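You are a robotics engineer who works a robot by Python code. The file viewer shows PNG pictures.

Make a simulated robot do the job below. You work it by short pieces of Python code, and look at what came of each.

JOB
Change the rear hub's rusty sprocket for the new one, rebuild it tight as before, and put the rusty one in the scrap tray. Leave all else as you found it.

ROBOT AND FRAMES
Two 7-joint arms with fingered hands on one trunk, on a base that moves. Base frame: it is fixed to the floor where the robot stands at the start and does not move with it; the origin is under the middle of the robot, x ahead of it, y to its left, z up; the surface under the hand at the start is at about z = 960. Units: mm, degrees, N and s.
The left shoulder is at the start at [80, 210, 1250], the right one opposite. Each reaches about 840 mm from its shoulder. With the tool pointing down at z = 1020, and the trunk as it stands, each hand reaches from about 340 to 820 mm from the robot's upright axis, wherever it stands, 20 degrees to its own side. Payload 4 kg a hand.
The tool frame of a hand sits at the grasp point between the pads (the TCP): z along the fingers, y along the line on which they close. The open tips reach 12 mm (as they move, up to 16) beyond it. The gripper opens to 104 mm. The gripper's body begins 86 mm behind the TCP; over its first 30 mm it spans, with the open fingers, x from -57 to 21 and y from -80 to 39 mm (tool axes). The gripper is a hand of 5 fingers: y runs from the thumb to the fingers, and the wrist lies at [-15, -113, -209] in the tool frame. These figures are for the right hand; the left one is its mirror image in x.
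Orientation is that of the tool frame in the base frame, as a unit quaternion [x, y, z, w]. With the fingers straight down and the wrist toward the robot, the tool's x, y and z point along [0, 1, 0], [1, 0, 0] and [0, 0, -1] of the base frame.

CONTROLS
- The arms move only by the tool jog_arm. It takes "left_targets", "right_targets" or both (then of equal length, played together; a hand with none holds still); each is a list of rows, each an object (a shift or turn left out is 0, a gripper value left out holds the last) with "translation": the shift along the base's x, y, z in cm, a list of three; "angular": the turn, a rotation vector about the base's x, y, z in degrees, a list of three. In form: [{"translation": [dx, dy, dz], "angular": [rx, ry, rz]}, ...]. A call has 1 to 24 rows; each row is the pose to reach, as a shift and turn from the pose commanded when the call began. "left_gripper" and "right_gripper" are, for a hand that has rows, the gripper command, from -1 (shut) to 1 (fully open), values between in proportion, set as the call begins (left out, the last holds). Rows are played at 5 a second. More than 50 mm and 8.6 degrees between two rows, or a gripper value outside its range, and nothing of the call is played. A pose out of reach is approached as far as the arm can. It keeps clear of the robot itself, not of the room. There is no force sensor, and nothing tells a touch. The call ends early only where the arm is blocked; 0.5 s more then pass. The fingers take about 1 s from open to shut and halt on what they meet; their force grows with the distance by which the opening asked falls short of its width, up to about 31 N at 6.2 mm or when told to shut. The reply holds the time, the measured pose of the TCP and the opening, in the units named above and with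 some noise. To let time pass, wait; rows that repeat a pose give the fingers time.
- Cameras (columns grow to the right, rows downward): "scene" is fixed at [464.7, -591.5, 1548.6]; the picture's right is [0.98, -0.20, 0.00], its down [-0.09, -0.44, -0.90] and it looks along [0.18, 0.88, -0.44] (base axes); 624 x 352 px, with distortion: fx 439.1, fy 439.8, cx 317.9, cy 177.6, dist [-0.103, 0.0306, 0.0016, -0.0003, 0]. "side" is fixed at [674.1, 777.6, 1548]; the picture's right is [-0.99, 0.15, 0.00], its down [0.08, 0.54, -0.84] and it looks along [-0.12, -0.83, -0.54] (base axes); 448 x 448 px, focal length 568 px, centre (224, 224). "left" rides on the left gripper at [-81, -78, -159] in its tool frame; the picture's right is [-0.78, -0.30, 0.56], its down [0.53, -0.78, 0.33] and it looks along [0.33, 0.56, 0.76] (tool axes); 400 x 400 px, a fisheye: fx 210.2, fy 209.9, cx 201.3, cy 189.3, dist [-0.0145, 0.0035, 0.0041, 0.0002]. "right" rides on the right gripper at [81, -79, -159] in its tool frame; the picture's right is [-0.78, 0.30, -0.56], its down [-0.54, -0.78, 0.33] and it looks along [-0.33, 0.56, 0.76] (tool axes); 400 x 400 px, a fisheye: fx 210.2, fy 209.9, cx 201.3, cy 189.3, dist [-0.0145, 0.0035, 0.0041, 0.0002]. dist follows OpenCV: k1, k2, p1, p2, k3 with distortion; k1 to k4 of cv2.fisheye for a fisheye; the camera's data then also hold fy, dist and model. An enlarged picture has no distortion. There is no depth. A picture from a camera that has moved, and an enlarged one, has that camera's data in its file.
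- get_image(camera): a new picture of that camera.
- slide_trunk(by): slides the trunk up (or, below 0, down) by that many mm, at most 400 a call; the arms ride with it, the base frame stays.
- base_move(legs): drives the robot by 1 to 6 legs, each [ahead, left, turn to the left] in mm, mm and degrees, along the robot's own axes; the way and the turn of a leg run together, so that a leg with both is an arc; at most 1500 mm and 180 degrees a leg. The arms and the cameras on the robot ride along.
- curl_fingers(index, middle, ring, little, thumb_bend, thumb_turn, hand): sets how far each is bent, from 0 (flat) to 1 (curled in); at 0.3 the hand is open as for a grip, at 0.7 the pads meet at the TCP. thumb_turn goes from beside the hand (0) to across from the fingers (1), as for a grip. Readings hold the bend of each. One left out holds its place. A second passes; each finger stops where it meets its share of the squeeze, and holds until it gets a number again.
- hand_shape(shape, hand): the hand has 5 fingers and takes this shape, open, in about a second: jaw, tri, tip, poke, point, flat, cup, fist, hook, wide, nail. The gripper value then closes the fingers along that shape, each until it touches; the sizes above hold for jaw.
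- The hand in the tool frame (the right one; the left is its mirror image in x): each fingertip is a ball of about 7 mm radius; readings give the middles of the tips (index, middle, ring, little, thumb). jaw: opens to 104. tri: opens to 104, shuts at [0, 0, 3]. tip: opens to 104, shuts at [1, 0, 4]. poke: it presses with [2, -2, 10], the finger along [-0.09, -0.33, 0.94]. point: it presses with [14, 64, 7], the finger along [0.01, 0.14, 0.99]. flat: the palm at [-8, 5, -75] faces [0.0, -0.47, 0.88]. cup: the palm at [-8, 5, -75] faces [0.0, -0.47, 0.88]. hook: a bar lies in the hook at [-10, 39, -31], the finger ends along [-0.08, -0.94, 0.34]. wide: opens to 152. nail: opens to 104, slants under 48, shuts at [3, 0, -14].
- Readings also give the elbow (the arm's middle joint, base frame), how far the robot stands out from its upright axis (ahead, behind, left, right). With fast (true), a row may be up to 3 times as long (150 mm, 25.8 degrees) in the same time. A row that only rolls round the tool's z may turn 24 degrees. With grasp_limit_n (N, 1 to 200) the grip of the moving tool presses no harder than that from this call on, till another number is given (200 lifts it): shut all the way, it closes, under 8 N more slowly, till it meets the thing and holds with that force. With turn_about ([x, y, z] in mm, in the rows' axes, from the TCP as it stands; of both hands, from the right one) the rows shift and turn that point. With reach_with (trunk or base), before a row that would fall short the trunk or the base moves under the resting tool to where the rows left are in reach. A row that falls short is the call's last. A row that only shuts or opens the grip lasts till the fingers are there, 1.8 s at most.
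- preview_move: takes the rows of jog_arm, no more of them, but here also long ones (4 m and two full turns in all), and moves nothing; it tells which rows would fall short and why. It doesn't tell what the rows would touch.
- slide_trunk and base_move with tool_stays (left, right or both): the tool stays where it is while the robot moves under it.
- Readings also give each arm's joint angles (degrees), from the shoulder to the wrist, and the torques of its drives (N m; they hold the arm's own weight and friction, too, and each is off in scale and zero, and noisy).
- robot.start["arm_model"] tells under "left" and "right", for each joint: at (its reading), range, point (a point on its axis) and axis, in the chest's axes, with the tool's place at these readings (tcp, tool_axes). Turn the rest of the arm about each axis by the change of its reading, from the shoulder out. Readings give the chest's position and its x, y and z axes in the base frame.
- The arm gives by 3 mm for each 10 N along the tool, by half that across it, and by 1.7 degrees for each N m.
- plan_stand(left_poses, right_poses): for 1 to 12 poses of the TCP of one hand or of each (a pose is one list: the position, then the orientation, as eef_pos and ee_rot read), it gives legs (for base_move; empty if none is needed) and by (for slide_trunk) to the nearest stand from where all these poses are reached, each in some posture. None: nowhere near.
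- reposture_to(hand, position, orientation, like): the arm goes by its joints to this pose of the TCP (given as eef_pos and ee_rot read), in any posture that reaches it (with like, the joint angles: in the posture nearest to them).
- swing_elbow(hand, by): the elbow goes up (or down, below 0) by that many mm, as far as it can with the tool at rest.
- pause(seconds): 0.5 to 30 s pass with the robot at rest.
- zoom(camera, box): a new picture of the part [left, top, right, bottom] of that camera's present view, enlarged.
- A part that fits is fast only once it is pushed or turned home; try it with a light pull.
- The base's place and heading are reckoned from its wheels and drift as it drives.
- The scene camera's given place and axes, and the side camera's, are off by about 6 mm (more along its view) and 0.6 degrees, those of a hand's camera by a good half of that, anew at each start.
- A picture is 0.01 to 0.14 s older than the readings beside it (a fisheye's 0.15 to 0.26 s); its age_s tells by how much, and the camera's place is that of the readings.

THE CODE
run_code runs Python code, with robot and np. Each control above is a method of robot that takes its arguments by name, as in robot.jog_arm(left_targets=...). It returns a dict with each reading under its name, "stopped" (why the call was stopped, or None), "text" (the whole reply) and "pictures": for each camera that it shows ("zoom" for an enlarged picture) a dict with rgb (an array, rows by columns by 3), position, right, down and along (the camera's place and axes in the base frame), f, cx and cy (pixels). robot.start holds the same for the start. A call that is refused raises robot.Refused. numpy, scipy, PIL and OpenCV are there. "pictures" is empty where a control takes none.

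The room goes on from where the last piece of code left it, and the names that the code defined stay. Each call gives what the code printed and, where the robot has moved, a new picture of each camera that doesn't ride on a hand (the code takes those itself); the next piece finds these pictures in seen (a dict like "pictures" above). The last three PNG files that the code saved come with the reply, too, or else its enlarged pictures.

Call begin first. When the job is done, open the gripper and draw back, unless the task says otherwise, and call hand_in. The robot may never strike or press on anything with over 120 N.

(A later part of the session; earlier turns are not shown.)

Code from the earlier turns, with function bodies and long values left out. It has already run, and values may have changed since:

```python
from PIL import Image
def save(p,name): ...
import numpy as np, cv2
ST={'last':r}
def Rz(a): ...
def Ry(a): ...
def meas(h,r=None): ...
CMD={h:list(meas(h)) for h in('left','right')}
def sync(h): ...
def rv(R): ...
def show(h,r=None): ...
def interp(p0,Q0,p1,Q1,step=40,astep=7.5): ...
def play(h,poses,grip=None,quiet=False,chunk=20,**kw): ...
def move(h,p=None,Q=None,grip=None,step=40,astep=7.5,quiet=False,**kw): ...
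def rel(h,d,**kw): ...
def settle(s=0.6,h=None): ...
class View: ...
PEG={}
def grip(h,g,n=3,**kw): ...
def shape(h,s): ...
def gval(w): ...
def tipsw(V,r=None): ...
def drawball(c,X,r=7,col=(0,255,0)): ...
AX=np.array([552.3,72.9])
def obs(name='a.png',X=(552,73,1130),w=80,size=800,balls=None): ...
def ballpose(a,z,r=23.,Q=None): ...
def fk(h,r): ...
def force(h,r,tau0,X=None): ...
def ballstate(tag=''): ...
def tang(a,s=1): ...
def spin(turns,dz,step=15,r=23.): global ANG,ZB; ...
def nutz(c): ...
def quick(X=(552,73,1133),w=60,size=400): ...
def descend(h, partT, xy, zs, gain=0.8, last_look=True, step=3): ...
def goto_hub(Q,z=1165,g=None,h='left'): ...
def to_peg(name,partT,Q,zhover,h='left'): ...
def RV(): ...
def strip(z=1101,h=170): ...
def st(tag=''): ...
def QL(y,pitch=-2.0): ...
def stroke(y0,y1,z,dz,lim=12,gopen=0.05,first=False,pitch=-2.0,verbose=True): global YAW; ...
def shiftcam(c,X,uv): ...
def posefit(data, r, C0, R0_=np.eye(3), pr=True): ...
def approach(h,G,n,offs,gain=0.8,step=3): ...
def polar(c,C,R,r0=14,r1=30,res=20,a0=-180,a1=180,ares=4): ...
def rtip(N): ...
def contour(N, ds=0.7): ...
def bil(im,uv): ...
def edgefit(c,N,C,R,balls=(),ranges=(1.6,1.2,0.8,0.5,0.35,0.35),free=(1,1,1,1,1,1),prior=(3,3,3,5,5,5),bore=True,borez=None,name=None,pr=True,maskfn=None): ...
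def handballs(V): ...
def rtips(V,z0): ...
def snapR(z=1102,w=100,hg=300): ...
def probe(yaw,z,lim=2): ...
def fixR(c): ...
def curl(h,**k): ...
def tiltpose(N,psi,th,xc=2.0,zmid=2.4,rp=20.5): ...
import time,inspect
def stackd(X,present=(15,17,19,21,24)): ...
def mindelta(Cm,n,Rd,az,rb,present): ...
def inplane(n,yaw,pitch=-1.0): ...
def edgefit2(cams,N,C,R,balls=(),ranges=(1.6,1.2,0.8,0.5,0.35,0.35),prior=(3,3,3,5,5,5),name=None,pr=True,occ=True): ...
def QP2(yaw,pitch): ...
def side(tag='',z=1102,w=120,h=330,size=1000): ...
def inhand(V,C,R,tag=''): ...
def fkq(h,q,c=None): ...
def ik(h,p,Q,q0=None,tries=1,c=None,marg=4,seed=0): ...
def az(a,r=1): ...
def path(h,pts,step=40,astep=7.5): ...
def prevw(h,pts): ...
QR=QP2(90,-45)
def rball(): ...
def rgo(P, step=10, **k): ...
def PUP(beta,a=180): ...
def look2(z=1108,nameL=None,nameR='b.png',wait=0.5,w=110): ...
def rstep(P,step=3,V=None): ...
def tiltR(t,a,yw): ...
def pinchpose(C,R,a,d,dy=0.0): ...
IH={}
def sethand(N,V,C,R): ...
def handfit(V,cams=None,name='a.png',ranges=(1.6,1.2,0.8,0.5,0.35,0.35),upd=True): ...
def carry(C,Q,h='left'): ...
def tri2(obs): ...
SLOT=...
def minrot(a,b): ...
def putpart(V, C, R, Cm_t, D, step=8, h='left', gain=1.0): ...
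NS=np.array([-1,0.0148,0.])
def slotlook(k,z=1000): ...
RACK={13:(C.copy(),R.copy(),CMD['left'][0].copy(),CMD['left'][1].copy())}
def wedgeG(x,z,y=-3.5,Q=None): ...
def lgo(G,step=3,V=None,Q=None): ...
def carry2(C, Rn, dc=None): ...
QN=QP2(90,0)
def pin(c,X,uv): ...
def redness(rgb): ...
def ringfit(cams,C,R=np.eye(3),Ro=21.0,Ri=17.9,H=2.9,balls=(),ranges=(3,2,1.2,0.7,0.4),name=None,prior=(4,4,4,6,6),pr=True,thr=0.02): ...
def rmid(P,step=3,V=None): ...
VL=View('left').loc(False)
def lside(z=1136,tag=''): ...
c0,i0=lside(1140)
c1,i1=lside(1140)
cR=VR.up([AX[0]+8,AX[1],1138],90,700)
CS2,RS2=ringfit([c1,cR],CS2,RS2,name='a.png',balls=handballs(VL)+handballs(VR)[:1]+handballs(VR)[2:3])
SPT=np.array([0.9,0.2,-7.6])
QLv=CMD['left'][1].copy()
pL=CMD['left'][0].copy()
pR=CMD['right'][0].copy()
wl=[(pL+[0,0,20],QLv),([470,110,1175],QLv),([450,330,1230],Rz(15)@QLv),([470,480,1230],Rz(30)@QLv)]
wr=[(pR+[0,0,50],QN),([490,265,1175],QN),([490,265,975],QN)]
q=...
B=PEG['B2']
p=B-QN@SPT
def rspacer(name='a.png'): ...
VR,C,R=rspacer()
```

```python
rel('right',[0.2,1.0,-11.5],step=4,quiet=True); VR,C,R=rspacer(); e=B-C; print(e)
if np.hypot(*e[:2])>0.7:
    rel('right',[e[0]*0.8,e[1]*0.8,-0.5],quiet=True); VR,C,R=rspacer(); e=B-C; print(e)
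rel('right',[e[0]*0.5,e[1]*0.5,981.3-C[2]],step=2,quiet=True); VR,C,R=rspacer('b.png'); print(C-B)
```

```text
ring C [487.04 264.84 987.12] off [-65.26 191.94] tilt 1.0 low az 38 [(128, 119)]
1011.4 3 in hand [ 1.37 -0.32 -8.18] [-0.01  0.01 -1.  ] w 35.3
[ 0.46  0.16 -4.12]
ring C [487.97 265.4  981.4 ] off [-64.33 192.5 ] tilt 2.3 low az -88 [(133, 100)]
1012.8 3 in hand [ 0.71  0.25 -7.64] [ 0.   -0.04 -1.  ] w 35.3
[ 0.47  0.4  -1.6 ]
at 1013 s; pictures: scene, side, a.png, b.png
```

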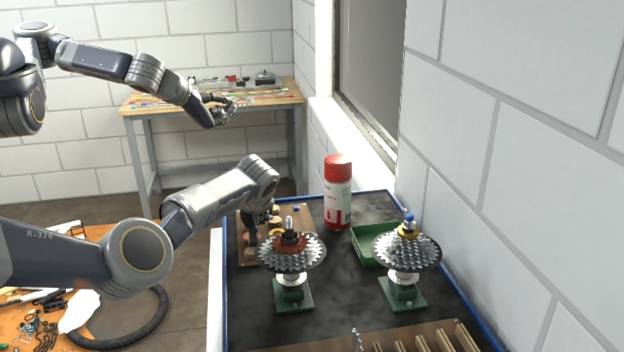

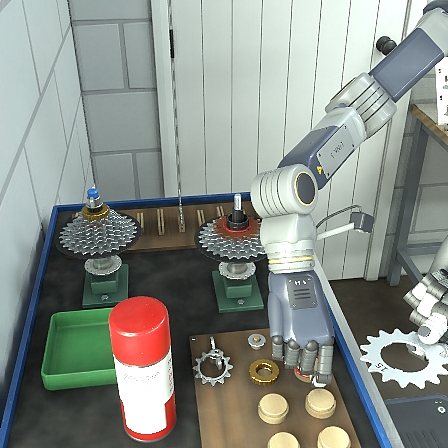

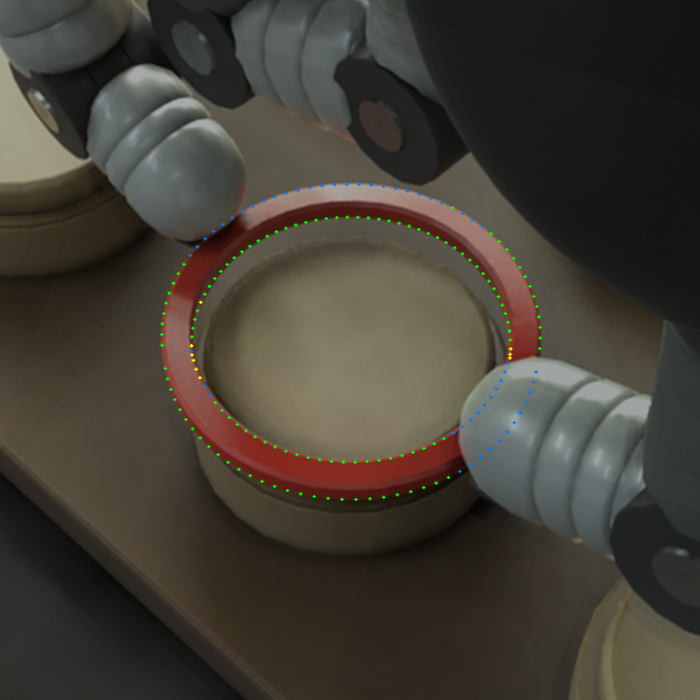

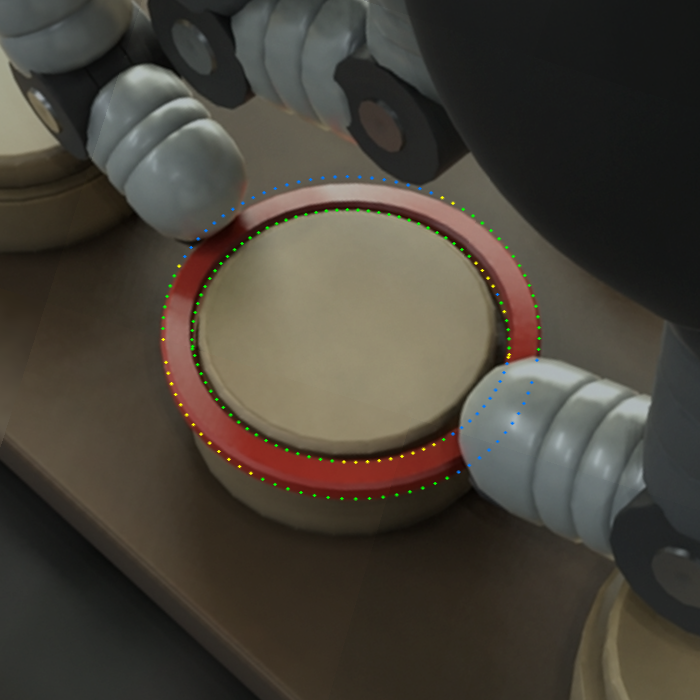

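```python
print(grip('right',gval(47),n=3,grasp_limit_n=200)[0]); rel('right',[0,0,25],step=9,quiet=True)
VR=View('right').loc(False); save(VR.up(B,80,500),'a.png')
play('right',path('right',[([492,262,1170],QN),([540,100,1200],QN),([600,-100,1180],QP2(90,-25))],step=40),quiet=True)
grip('right',1,n=2); shape('right','poke')
play('right',path('right',[([SLOT[3][0]+79,-215,1130],QR),([SLOT[3][0]+79,-220,1050],QR)],step=35))
wl=[([450,330,1230],Rz(15)@QLv),([480,120,1215],PUP(30)),([495,60,1225],QP2(-140,35)),([495,30,1225],QP2(-100,10)),([500,-50,1210],QP2(-50,0)),([SLOT[3][0]+3,SLOT[3][1],1130],QP2(-0.85,-2))]
prevw('left',wl)
```

```text
47.1
right t 1024.8 pos [ 620.8 -190.3 1138.9] err [-8.  29.7 88.9] roterr [-4.5  -0.11 -0.04] w 0.1 J [20.9, 77.6, -19.9, 3.6, -86.4, 106.7, 76.2] stop None
every row is in reach
left fingertips at the last pose, as now bent (base frame): [[556.0, -136.0, 1127.0], [557.0, -120.0, 1126.0], [544.0, -103.0, 1195.0], [543.0, -91.0, 1201.0], [544.0, -128.0, 1127.0]]
at 1025 s; pictures: scene, side, a.png
```

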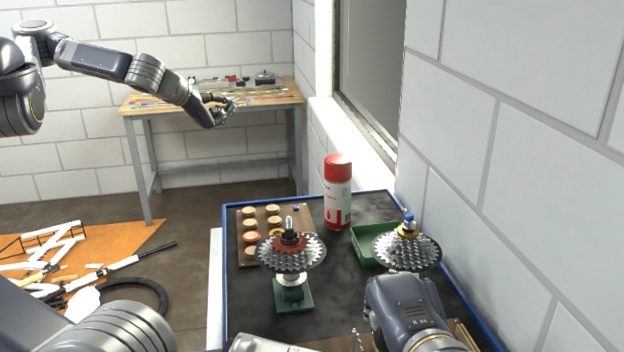

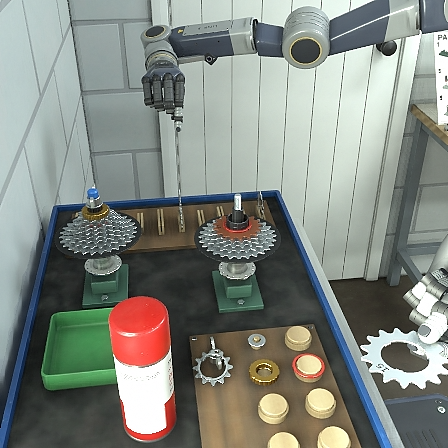

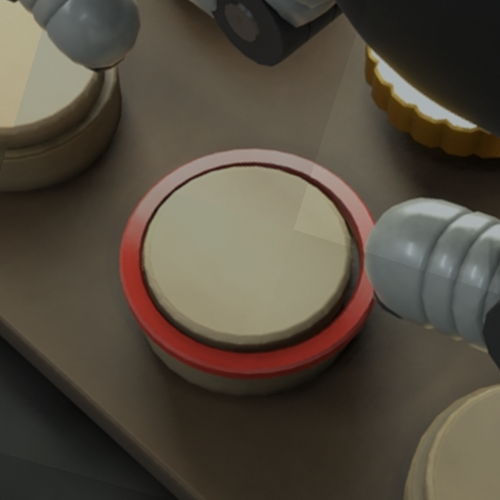

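```python
print(ST['last']['text'][:600])
sync('right'); QO=QP2(90,-20)
prevw('right',[([622,-185,1130],QO),([SLOT[3][0]+80,-210,1062],QO)])
```

```text
t: 1024.8
left_eef_pos: [467.9, 479.0, 1230.0]
left_ee_rot: [-0.611, 0.367, -0.318, 0.624]
left_width: 0.0
left_shape: tri
left_bend: [0.7, 0.7, 1.0, 1.0, 0.7, 1.0]
left_fingertips: [[-8.0, 5.9, 4.5], [8.1, 5.5, 4.5], [24.5, -4.0, -64.8], [37.0, -5.4, -70.6], [0.7, -5.5, 3.4]]
left_joint angles: [92.6, 102.1, -94.7, 120.9, 45.7, -61.6, -104.2]
left_joint torques: [1.7, 9.4, 7.91, -0.3, -1.06, 0.01, 0.1]
left_elbow: [46.5, 501.0, 1403.8]
right_eef_pos: [620.8, -190.3, 1138.9]
right_ee_rot: [0.0, 0.938, 0.346, 0.001]
right_width: 0.1
right_shape: poke
right_bend: [0.71, 0.93, 0.95, 0.96, 1.0, 1.
every row is in reach
right fingertips at the last pose, as now bent (base frame): [[625.0, -208.0, 1061.0], [637.0, -228.0, 1107.0], [653.0, -234.0, 1113.0], [665.0, -238.0, 1119.0], [622.0, -225.0, 1101.0]]
at 1025 s; pictures: scene, side
```

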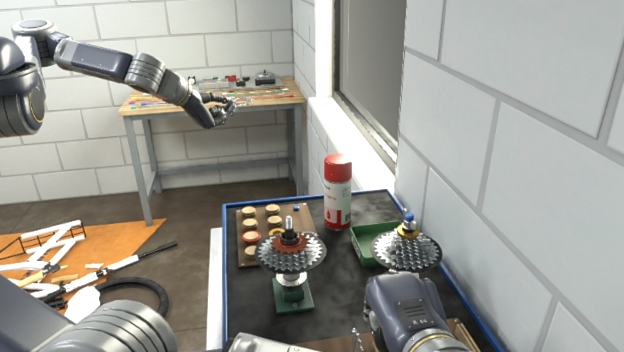

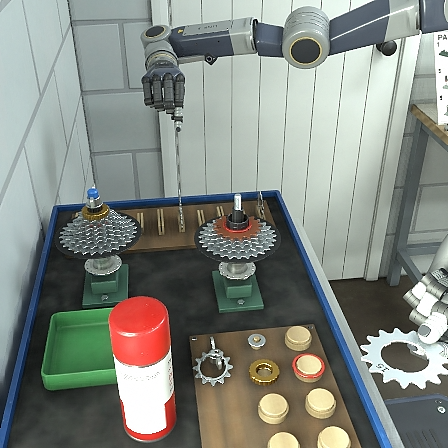

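```python
_play0=play
def play(h,poses,grip=None,quiet=False,chunk=20,**kw):
    for i in range(0,len(poses),chunk):
        ok=_play0(h,poses[i:i+chunk],grip if i==0 else None,True,chunk,**kw)
        p,Rm=meas(h)
        if not ok or np.linalg.norm(p-CMD[h][0])>14 or np.linalg.norm(rv(Rm@CMD[h][1].T))>5:
            print('SHORT/BLOCKED',h,p,CMD[h][0],ST['last']['text'][-400:]); sync(h); raise RuntimeError('move fell short')
    if not quiet: show(h)
    return True
play('right',path('right',[([622,-190,1135],QO),([SLOT[3][0]+80,-212,1065],QO)],step=30))
play('left',path('left',wl))
rel('left',[0,0,-62],step=16,quiet=True)
VL=View('left').loc(); VR=View('right',wait=0).loc(); print(VR.cam()['position'])
IH['C']=np.array([1.3,-1.0,30.5]); C=VL.p+VL.R@IH['C']
cL=VL.up(C-[0,0,10],110,700); cR=VR.up([SLOT[3][0],SLOT[3][1],1015],70,500,hgt=800)
C,R=handfit(VL,[cL,cR],ranges=(3,2.5,2,1.6,1.2,0.8,0.5,0.35,0.35)); print(R[:,2])
```

```text
right t 1026.4 pos [ 629.5 -209.3 1066.3] err [-0.3  2.7  1.3] roterr [ 0.04  0.13 -0.09] w 0.1 J [18.2, 78.3, -30.6, 1.7, -95.3, 98.5, 71.9] stop None
left t 1035.5 pos [ 550.7 -128.2 1130.3] err [-2.1 -1.2  0.3] roterr [0.18 0.05 0.04] w 0.0 J [-8.9, 96.9, -99.6, 69.2, 60.8, -76.4, 83.2] stop None
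left loc ['r1', 'r2', 'r3', 'p2'] shift [-0.1  -0.5  -0.3   0.06  0.01 -0.06] res 0.8485276622356378 tcp [ 549.58 -129.13 1068.15]
right loc ['r2'] shift [ 0.6  -0.17 -0.36 -0.01 -0.03  0.  ] res 0.15050160833261614 tcp [ 630.16 -212.08 1065.3 ]
[ 548.8  -335.76 1189.16]
fit2 N 15 C [ 548.03 -126.58 1041.64] off [  -4.27 -199.48] tilt 86.0 low az -177 yaw -122.6 [(131, 77), (263, 160)]
 centre in tool [ 2.47 -1.59 26.41] n in tool [-0.06 -1.    0.04] delta [-7.59 -8.34  3.18] r [24.26 22.57 23.19]
 spin in hand [0.4 1.8 1.7]
[-1.   -0.05 -0.07]
at 1037 s; pictures: scene, side, a.png
```

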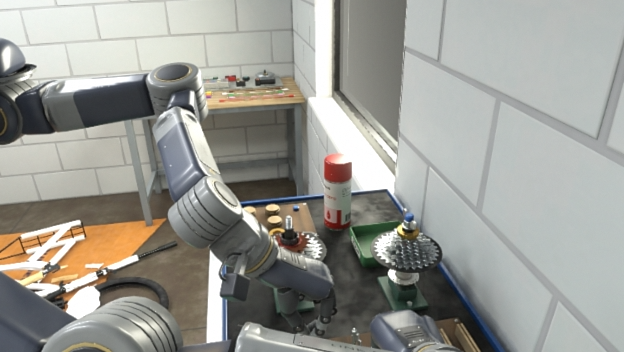

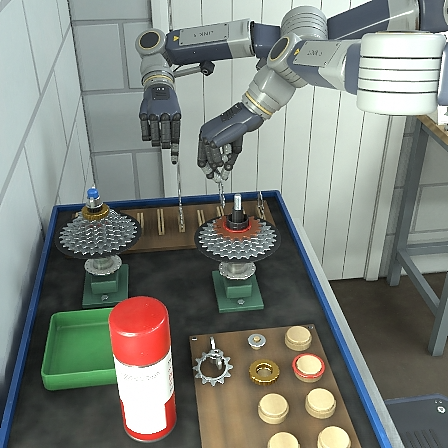

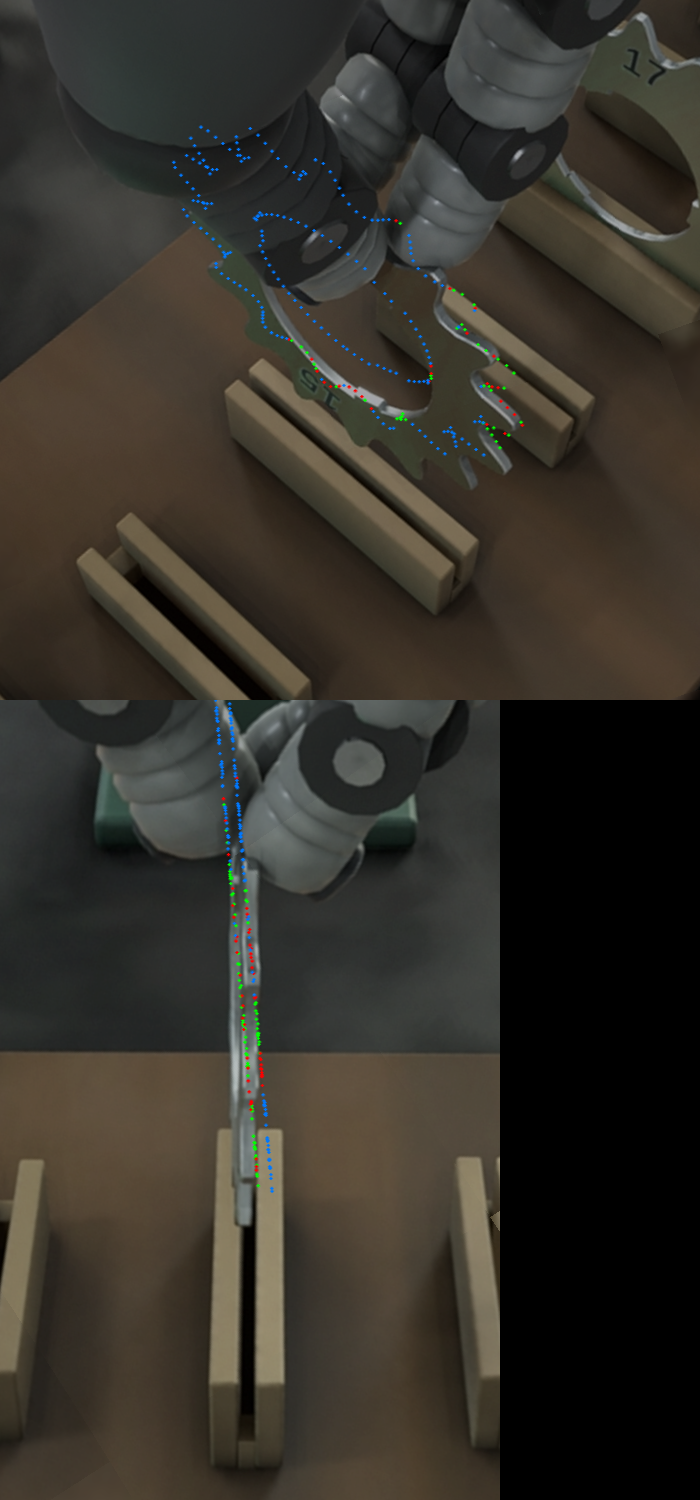

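```python
src=inspect.getsource(edgefit2).replace("    n=R[:,2]\n    if pr:","    n=R[:,2]; FIT['info']=info\n    if pr:").replace("name=None,pr=True,occ=True)","name=None,pr=True,occ=True,bore=True)").replace("P2,N2,K=contour(N); ims=","P2,N2,K=contour(N); P2,N2=(P2,N2) if bore else (P2[K==0],N2[K==0]); ims=")
FIT={}; exec(src)
def multifit(cams,N,starts,balls=(),name='a.png',bore=True,ranges=(2.5,2,1.6,1.2,0.8,0.5,0.35,0.35),prior=(4,4,4,8,8,8),occ=True):
    res=[]
    for C,R in starts:
        try: C1,R1=edgefit2(cams,N,C,R,balls=balls,ranges=ranges,prior=prior,pr=False,bore=bore,occ=occ); res.append((sum(i[1] for i in FIT['info']),C1,R1))
        except Exception as e: pass
    res.sort(key=lambda t:-t[0]); print('scores',[r[0] for r in res])
    return edgefit2(cams,N,res[0][1],res[0][2],balls=balls,ranges=(0.8,0.5,0.35,0.35),name=name,bore=bore,occ=occ)
R00=minrot(R[:,2],np.array([-1,-0.03,0.]))@R
st_=[(np.array([549.0,-128+dy,1037.5+dz]),R00@Rz(s)) for s in (-8,0,8) for dy,dz in ((0,0),(0,-1.5),(1.5,0))]
C,R=multifit([cL,cR],15,st_,balls=handballs(VL),occ=False); sethand(15,VL,C,R); inhand(VL,C,R); print(R[:,2])
```

```text
scores [505, 499, 375, 366, 365, 361, 357, 353, 343]
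fit2 N 15 C [ 547.86 -127.39 1035.98] off [  -4.44 -200.29] tilt 88.6 low az -179 yaw 123.8 [(272, 239), (341, 263)]
 centre in tool [ 1.62 -1.95 32.14] n in tool [-0.04 -1.   -0.06] delta [-5.82 -6.18  5.25] r [29.74 29.05 28.5 ]
[-1.   -0.03  0.02]
at 1037 s; pictures: a.png
```

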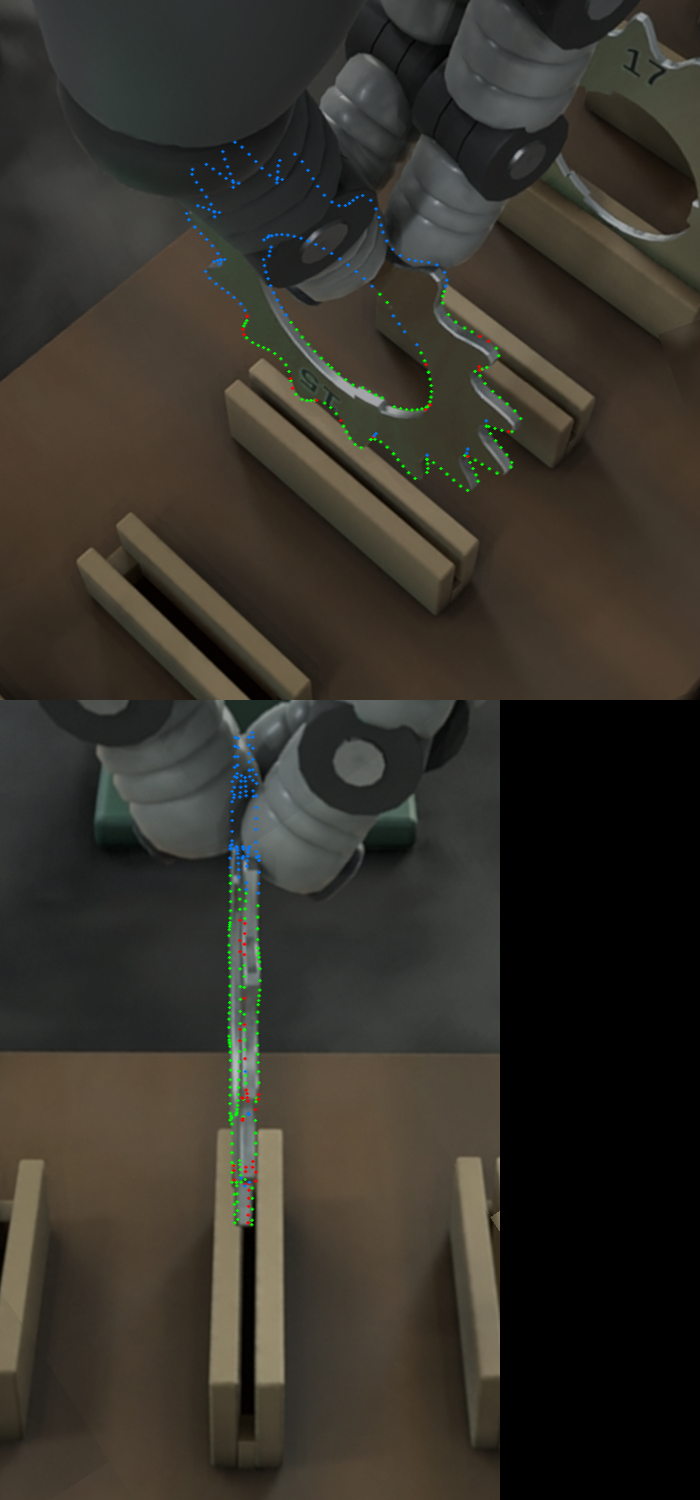

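```python
putpart(VL,C,R,[SLOT[3][0]-0.2,SLOT[3][1]-0.5,1020.5],minrot(R[:,2],NS))
VL,C,R=slotlook(3,1005)
for k in range(2):
    e=(C-0.875*R[:,2]-SLOT[3])[0]+0.2+31*R[2,2]*-1*0; foot=e-31*R[2,2]
    print('foot',foot)
    if abs(foot)>0.35: rel('left',[-foot*0.9,0,-0.8],quiet=True); VL,C,R=slotlook(3,1005)
    else: break
```

```text
fit2 N 15 C [ 550.2  -126.5  1021.59] off [  -2.1 -199.4] tilt 89.9 low az 179 yaw 121.4 [(266, 241), (336, 245)]
 centre in tool [ 1.56 -1.9  32.01] n in tool [-0.03 -1.   -0.06] delta [-5.73 -5.97  5.41] r [29.6  28.97 28.33]
 spin in hand [ 0.5 -0.2  0.3]
mid centre-slot [ 1.27  0.48 35.58] n [-1.    0.02  0.  ]
foot 1.4148328335692133
fit2 N 15 C [ 548.99 -126.05 1020.51] off [  -3.31 -198.95] tilt 89.9 low az 179 yaw 121.3 [(265, 243), (329, 252)]
 centre in tool [ 1.62 -1.9  32.06] n in tool [-0.04 -1.   -0.06] delta [-5.67 -5.97  5.44] r [29.68 29.01 28.38]
 spin in hand [-0.2 -0.1 -0.3]
mid centre-slot [ 0.07  0.94 34.51] n [-1.    0.01  0.  ]
foot 0.21334610019781663
at 1040 s; pictures: scene, side, c.png, b.png
```

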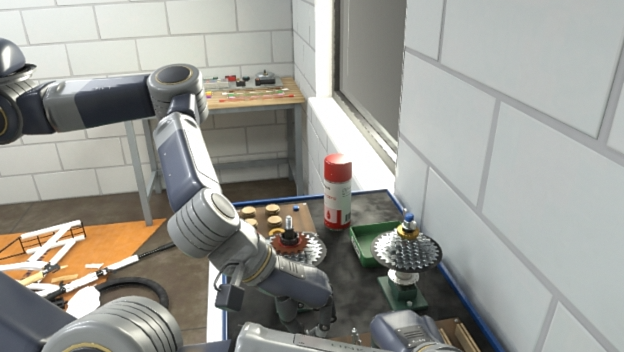

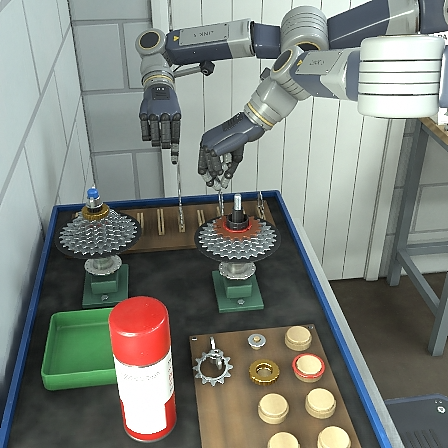

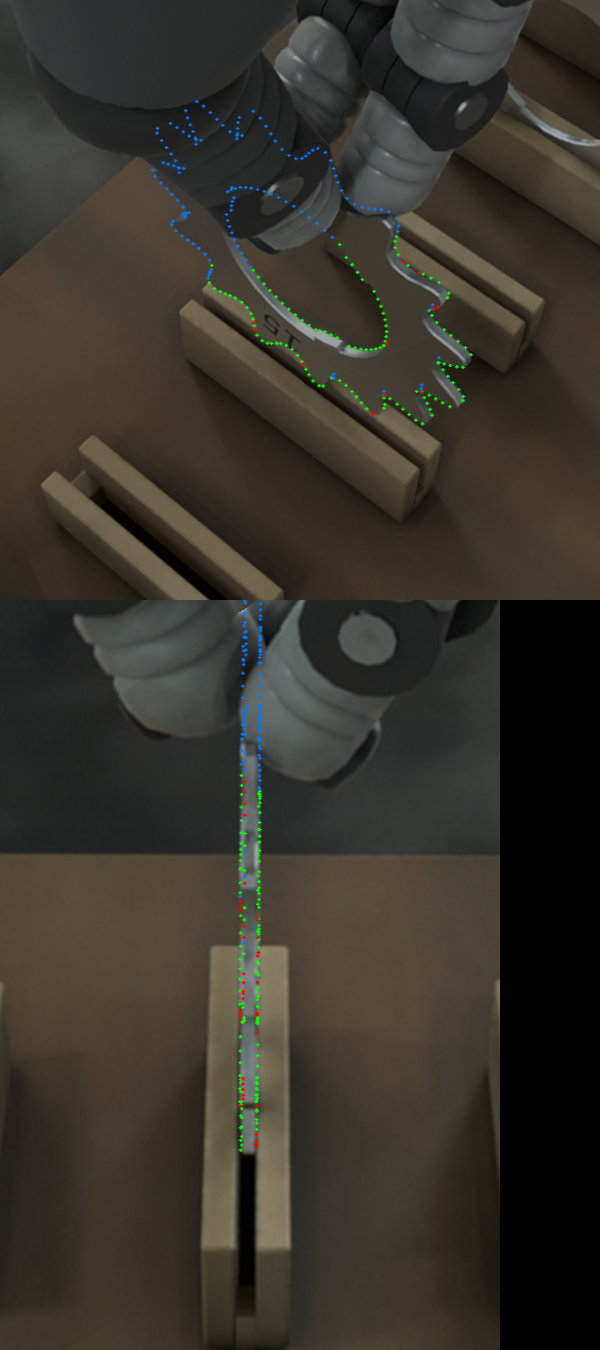

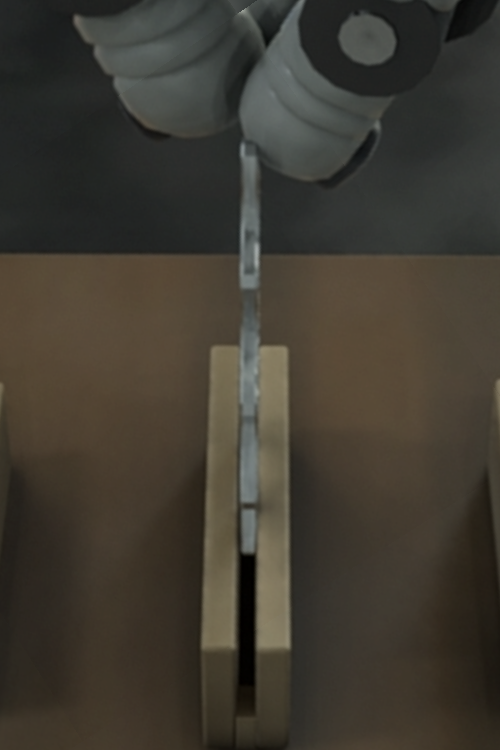

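```python
rel('left',[-0.2,-0.8,-8],step=2,quiet=True); VL,C,R=slotlook(3,1005)
ok=abs(IH['C'][2]-32.1)<1.0 and abs(R[2,2])<0.04
if ok:
    e=(C-0.875*R[:,2]-SLOT[3]); rel('left',[-e[0]*0.7,-(e[1]+0.5)*0.7,1001.2-C[2]],step=2.5,quiet=True); VL,C,R=slotlook(3,1005)
    if C[2]<1003 and abs(R[2,2])<0.05:
        print(grip('left',gval(14),n=3)[0]); VL,C,R=slotlook(3,1005); RACK[15]=(C.copy(),R.copy(),CMD['left'][0].copy(),CMD['left'][1].copy())
        rel('left',[0,0,25],step=10,quiet=True); rel('left',[0,0,60],step=30,quiet=True)
```

```text
fit2 N 15 C [ 548.52 -126.84 1011.24] off [  -3.78 -199.74] tilt 89.9 low az 180 yaw 120.8 [(139, 89), (337, 264)]
 centre in tool [ 1.74 -1.23 33.5 ] n in tool [-0.05 -1.   -0.06] delta [-4.07 -4.15  4.53] r [33.08 32.13 31.9 ]
 spin in hand [-0.5  0.1 -1. ]
mid centre-slot [-0.4   0.15 25.24] n [-1.    0.01 -0.  ]
at 1042 s; pictures: scene, side, c.png, b.png
```

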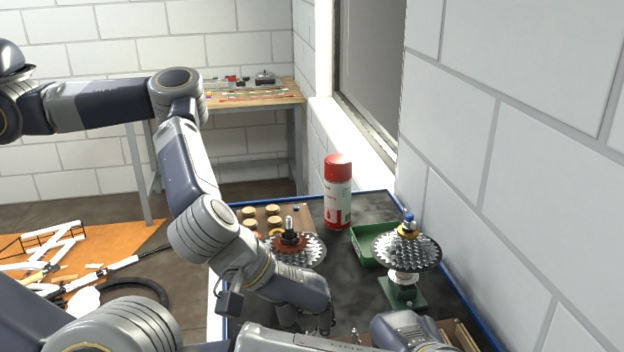

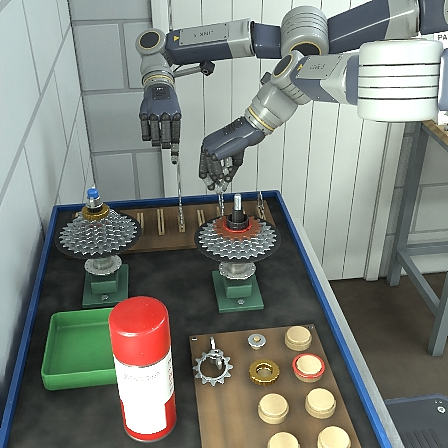

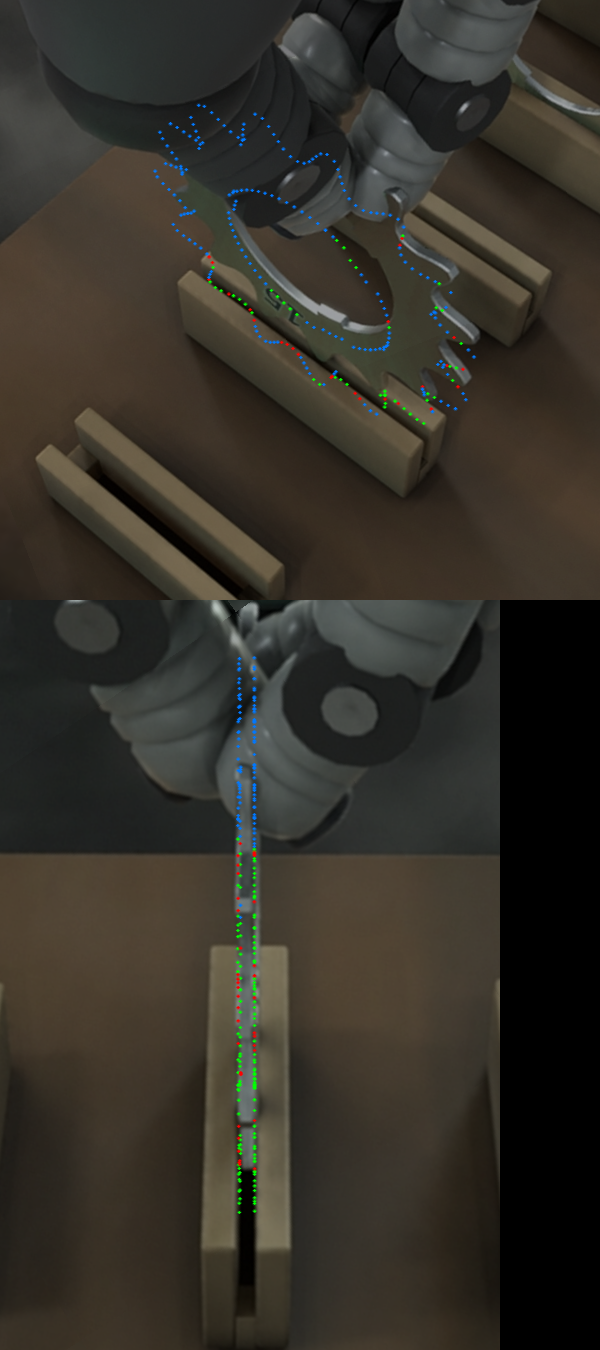

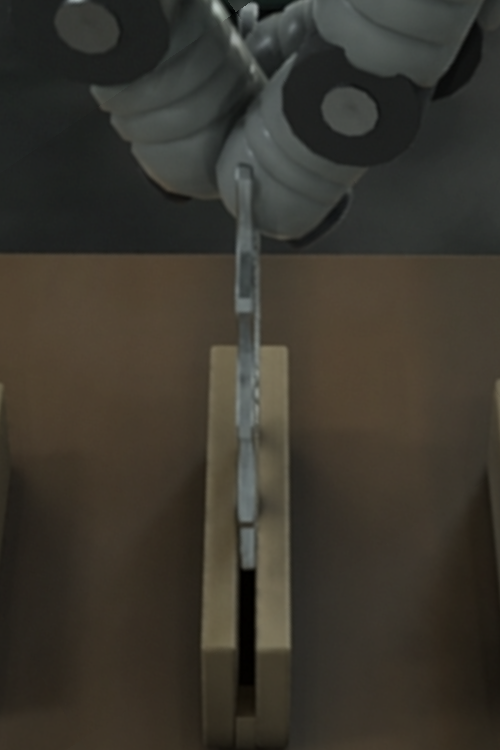

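```python
print(ST['last']['left_fingertips']); 
rel('left',[0.3,0,5],step=2.5,quiet=True)
VL=View('left').loc(False); VR=View('right',wait=0).loc(False); print(VL.r['left_fingertips']); C=VL.p+VL.R@IH['C']
cL=VL.up(C-[0,0,4],100,700); cR=VR.up([SLOT[3][0],SLOT[3][1],1010],60,500,hgt=750); R=VL.R@IH['R']
st_=[(C+[0,0,dz],R@Rz(s)) for s in (-4,0,4) for dz in (1.5,4,6.5)]
C,R=multifit([cL,cR],15,st_,balls=handballs(VL),occ=False,name='c.png'); sethand(15,VL,C,R); inhand(VL,C,R); save(cR,'b.png'); print(C-0.875*R[:,2]-SLOT[3],R[:,2])
```

```text
[[-8.4, 5.2, 2.4], [8.8, 4.5, 2.4], [24.5, -4.0, -64.8], [37.0, -5.4, -70.6], [-1.1, -3.7, 1.5]]
[[-8.7, 3.8, 3.0], [8.8, 4.5, 2.4], [24.5, -4.0, -64.8], [37.0, -5.4, -70.6], [-1.1, -3.7, 1.5]]
scores [417, 413, 412, 359, 354, 283, 263, 262, 225]
fit2 N 15 C [ 549.63 -127.46 1021.97] off [  -2.67 -200.36] tilt 88.7 low az 178 yaw 122.2 [(251, 214), (288, 205)]
 centre in tool [ 1.02 -1.23 27.43] n in tool [-0.02 -1.   -0.08] delta [-2.73 -3.76  4.7 ] r [26.63 26.57 25.71]
[ 0.7  -0.48 35.95] [-1.    0.03  0.02]
at 1044 s; pictures: scene, side, c.png, b.png
```

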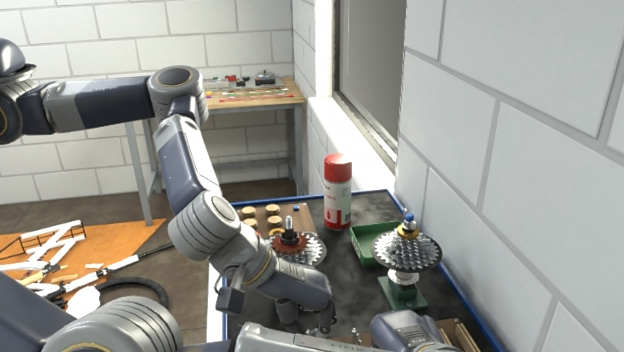

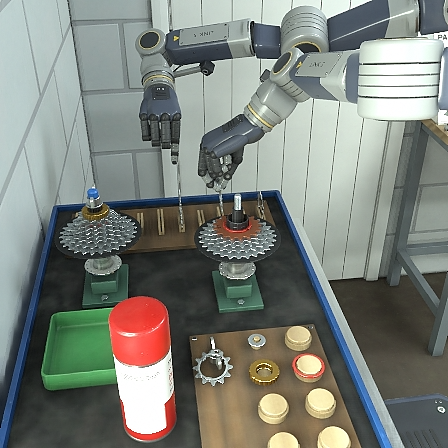

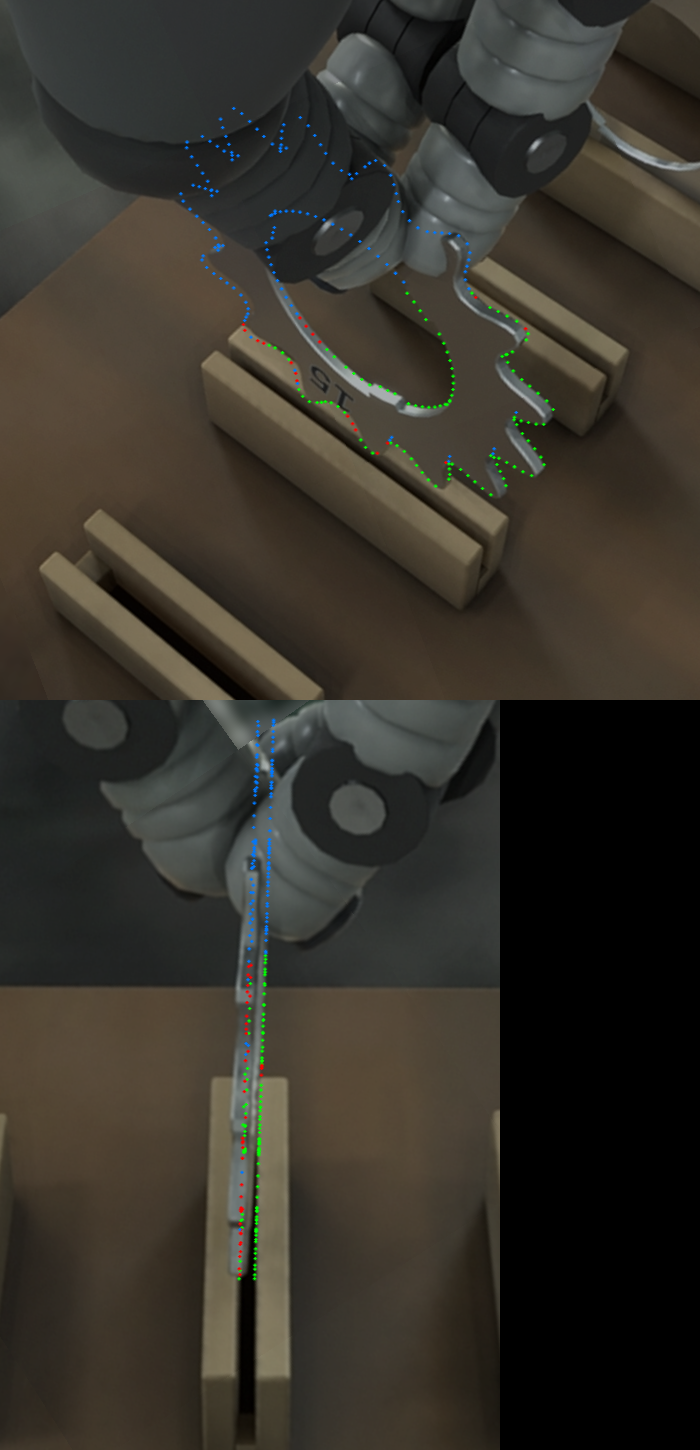

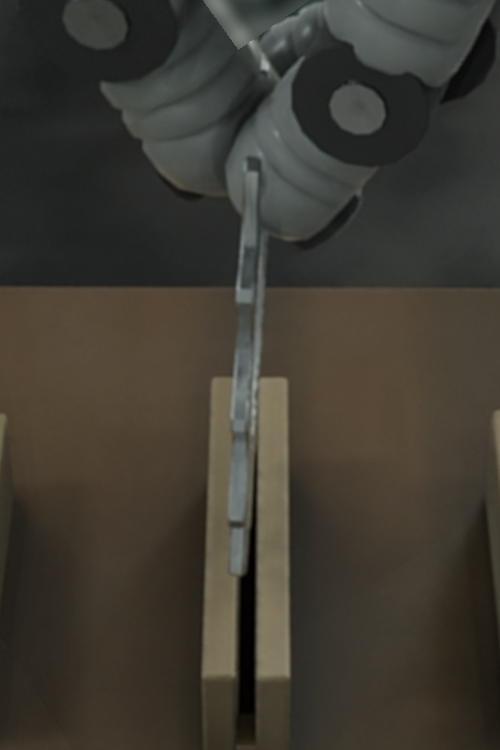

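```python
def footlook(k,name='b.png'):
    VR=View('right').loc(False); c=VR.up([SLOT[k][0],SLOT[k][1],SLOT[k][2]],24,600,hgt=800); 
    if name: save(c,name)
    return c
D=Ry(-1.3)@Rz(1.3); Cm=C-0.875*R[:,2]; foot=Cm+[-0.6-31*R[2,2],0,-31]
p=np.array([SLOT[3][0]-0.15,foot[1],988.6])+D@(VL.p-foot)
move('left',CMD['left'][0]+(p-VL.p),D@CMD['left'][1],quiet=True)
c=footlook(3); print(ST['last']['left_fingertips'],ST['last']['t'])
```

```text
[[-8.5, 5.2, 2.8], [8.8, 4.5, 2.4], [24.5, -4.0, -64.8], [37.0, -5.4, -70.6], [-0.2, -3.1, 2.6]] 1045.0
at 1045 s; pictures: scene, side, b.png
```

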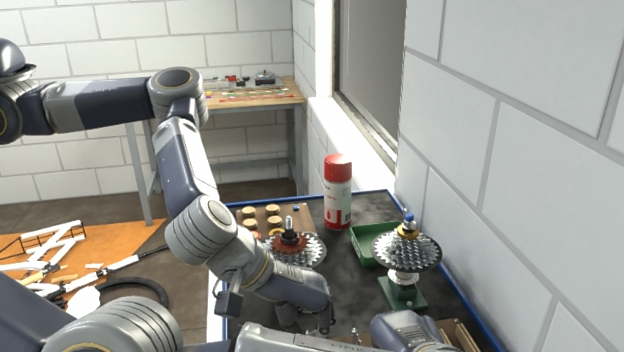

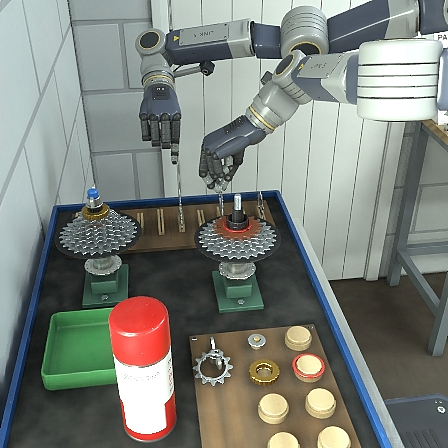

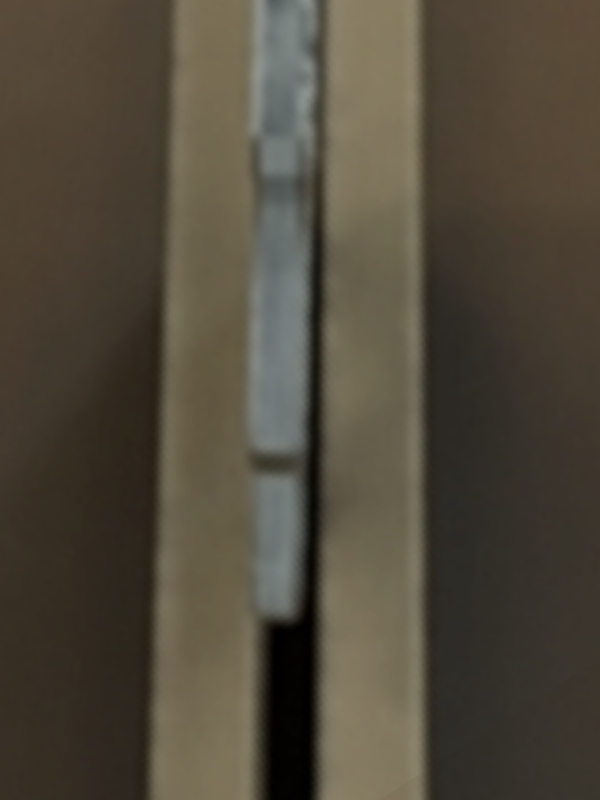

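```python
rel('left',[0.5,0,-1.0],quiet=True); c1=footlook(3,None)
save(c1,'b.png'); print(ST['last']['left_fingertips'],ST['last']['t'])
```

```text
[[-8.5, 5.2, 2.8], [8.8, 4.5, 2.4], [24.5, -4.0, -64.8], [37.0, -5.4, -70.6], [-0.2, -3.1, 2.6]] 1045.9
at 1046 s; pictures: scene, side, b.png
```

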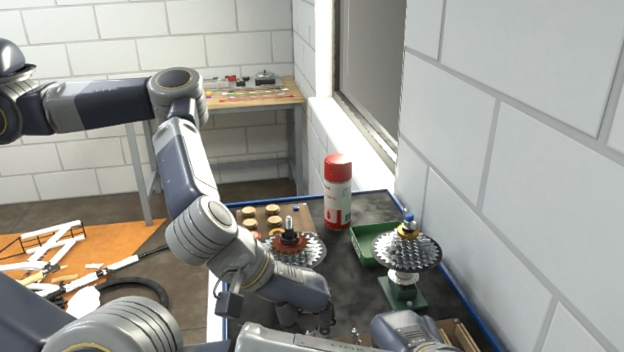

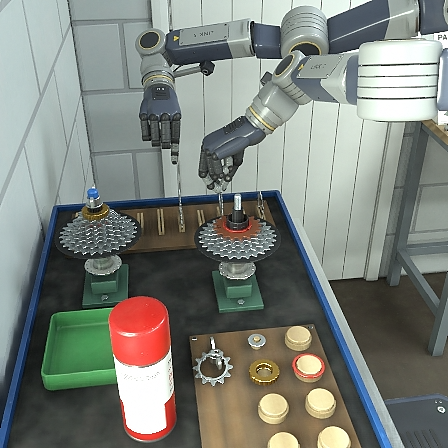

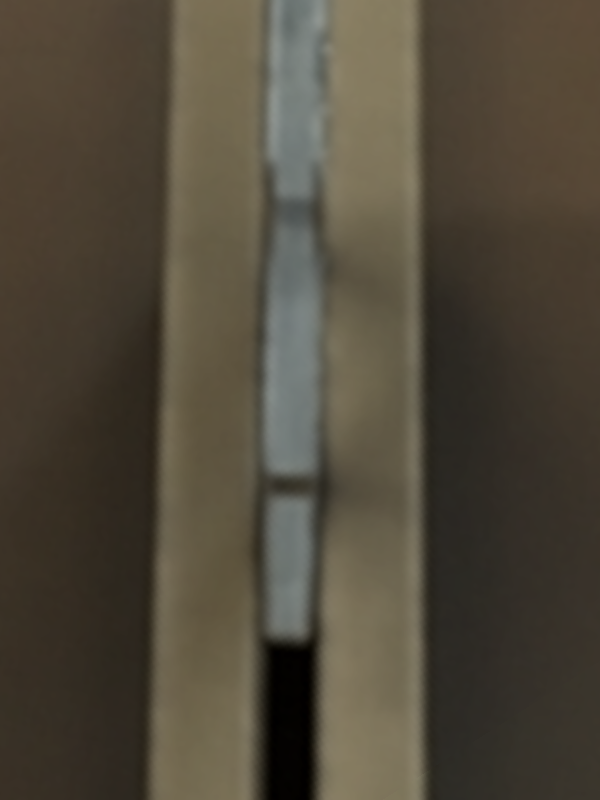

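```python
ims=[]
for k in range(2):
    rel('left',[0.05,0,-1.6],quiet=True); ims.append(footlook(3,None)['rgb'])
Image.fromarray(np.hstack(ims)).save('b.png'); print(ST['last']['left_fingertips'],ST['last']['t'])
```

```text
[[-8.5, 5.2, 2.8], [8.8, 4.5, 2.4], [24.5, -4.0, -64.8], [37.0, -5.4, -70.6], [-0.2, -3.1, 2.6]] 1048.1
at 1048 s; pictures: scene, side, b.png
```

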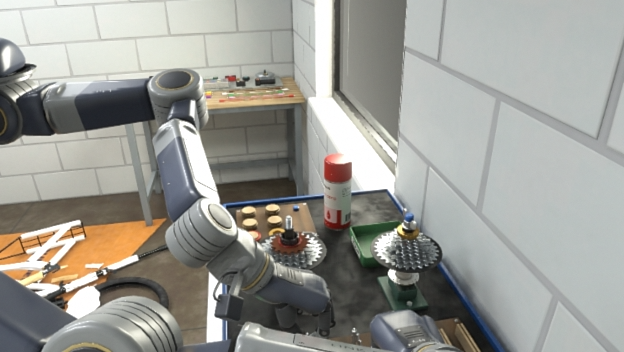

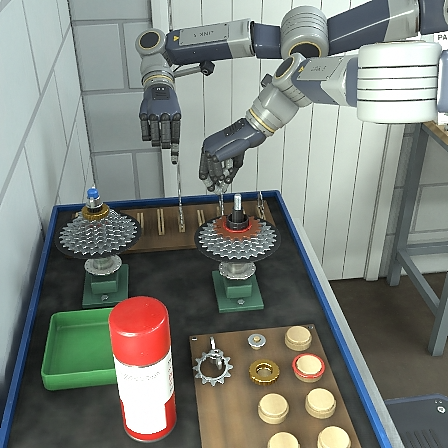

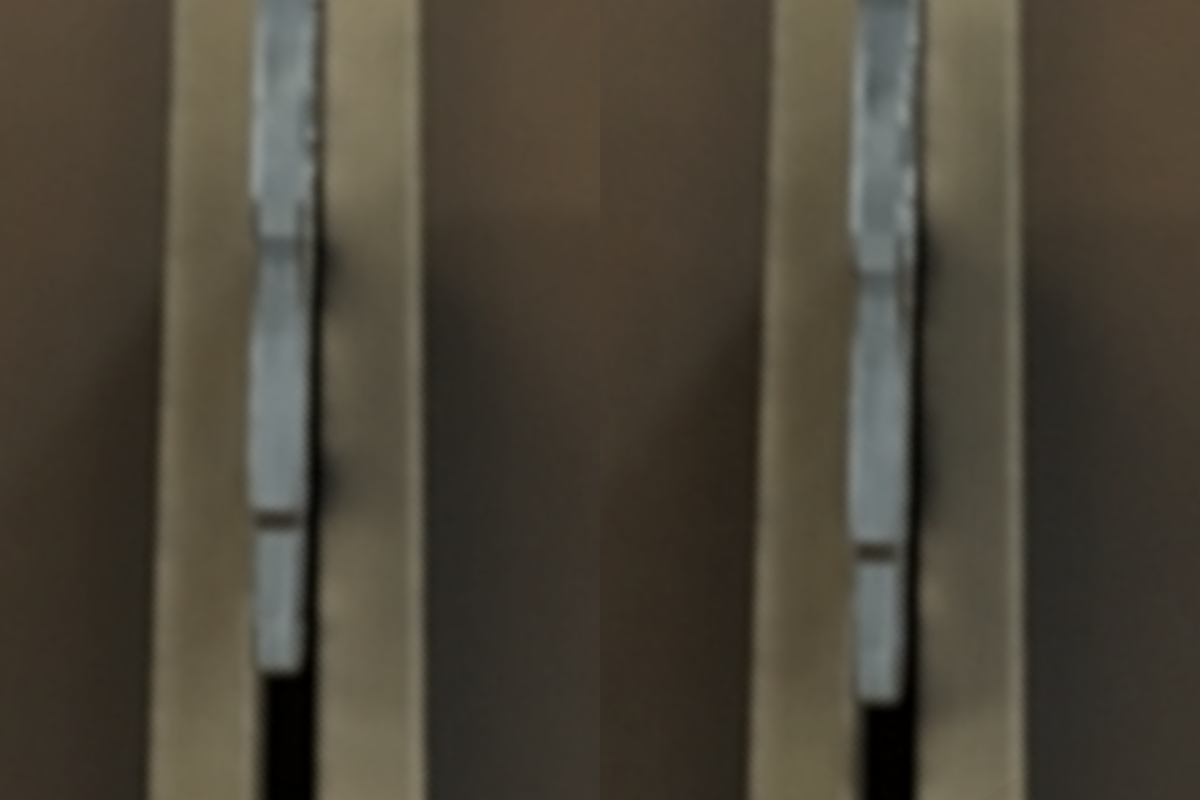

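```python
rel('left',[0.3,0,-4],step=2,quiet=True); VL,C,R=slotlook(3,1005)
if abs(IH['C'][2]-27.4)<1.2 and C[2]<1013:
    e=(C-0.875*R[:,2]-SLOT[3]); rel('left',[-e[0]*0.5,-(e[1]+0.5)*0.7,1001.5-C[2]],step=2.5,quiet=True); VL,C,R=slotlook(3,1005)
    if C[2]<1003.5 and abs(R[2,2])<0.05:
        print(grip('left',gval(14),n=3)[0]); VL,C,R=slotlook(3,1005); RACK[15]=(C.copy(),R.copy(),CMD['left'][0].copy(),CMD['left'][1].copy())
        rel('left',[0,0,25],step=10,quiet=True); rel('left',[0,0,60],step=30,quiet=True)
```

```text
fit2 N 15 C [ 548.69 -126.6  1012.27] off [  -3.61 -199.5 ] tilt 89.9 low az 178 yaw 121.8 [(262, 242), (265, 202)]
 centre in tool [ 1.16 -1.48 26.37] n in tool [-0.01 -1.   -0.08] delta [-4.72 -4.59  3.81] r [25.9  24.19 24.75]
 spin in hand [0.8 0.4 1.2]
mid centre-slot [-0.24  0.37 26.27] n [-1.    0.03  0.  ]
fit2 N 15 C [ 548.99 -127.8  1002.23] off [  -3.31 -200.7 ] tilt 89.0 low az 179 yaw 123.0 [(216, 192), (304, 273)]
 centre in tool [ 1.35 -1.93 26.38] n in tool [-0.01 -1.   -0.1 ] delta [-4.7  -3.5   3.49] r [26.11 24.56 23.99]
 spin in hand [-0.3 -1.  -0.1]
mid centre-slot [ 0.06 -0.81 16.21] n [-1.    0.02  0.02]
14.1
fit2 N 15 C [ 549.36 -125.87  998.81] off [  -2.94 -198.77] tilt 88.4 low az 178 yaw 124.6 [(211, 134), (379, 280)]
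 centre in tool [ 3.3  -1.9  29.94] n in tool [-0.   -0.99 -0.11] delta [-13.27 -13.07  16.06] r [29.77 28.02 25.24]
 spin in hand [ 0.8 -0.5  2.6]
mid centre-slot [ 0.43  1.1  12.79] n [-1.    0.03  0.03]
at 1056 s; pictures: scene, side, c.png, b.png
```

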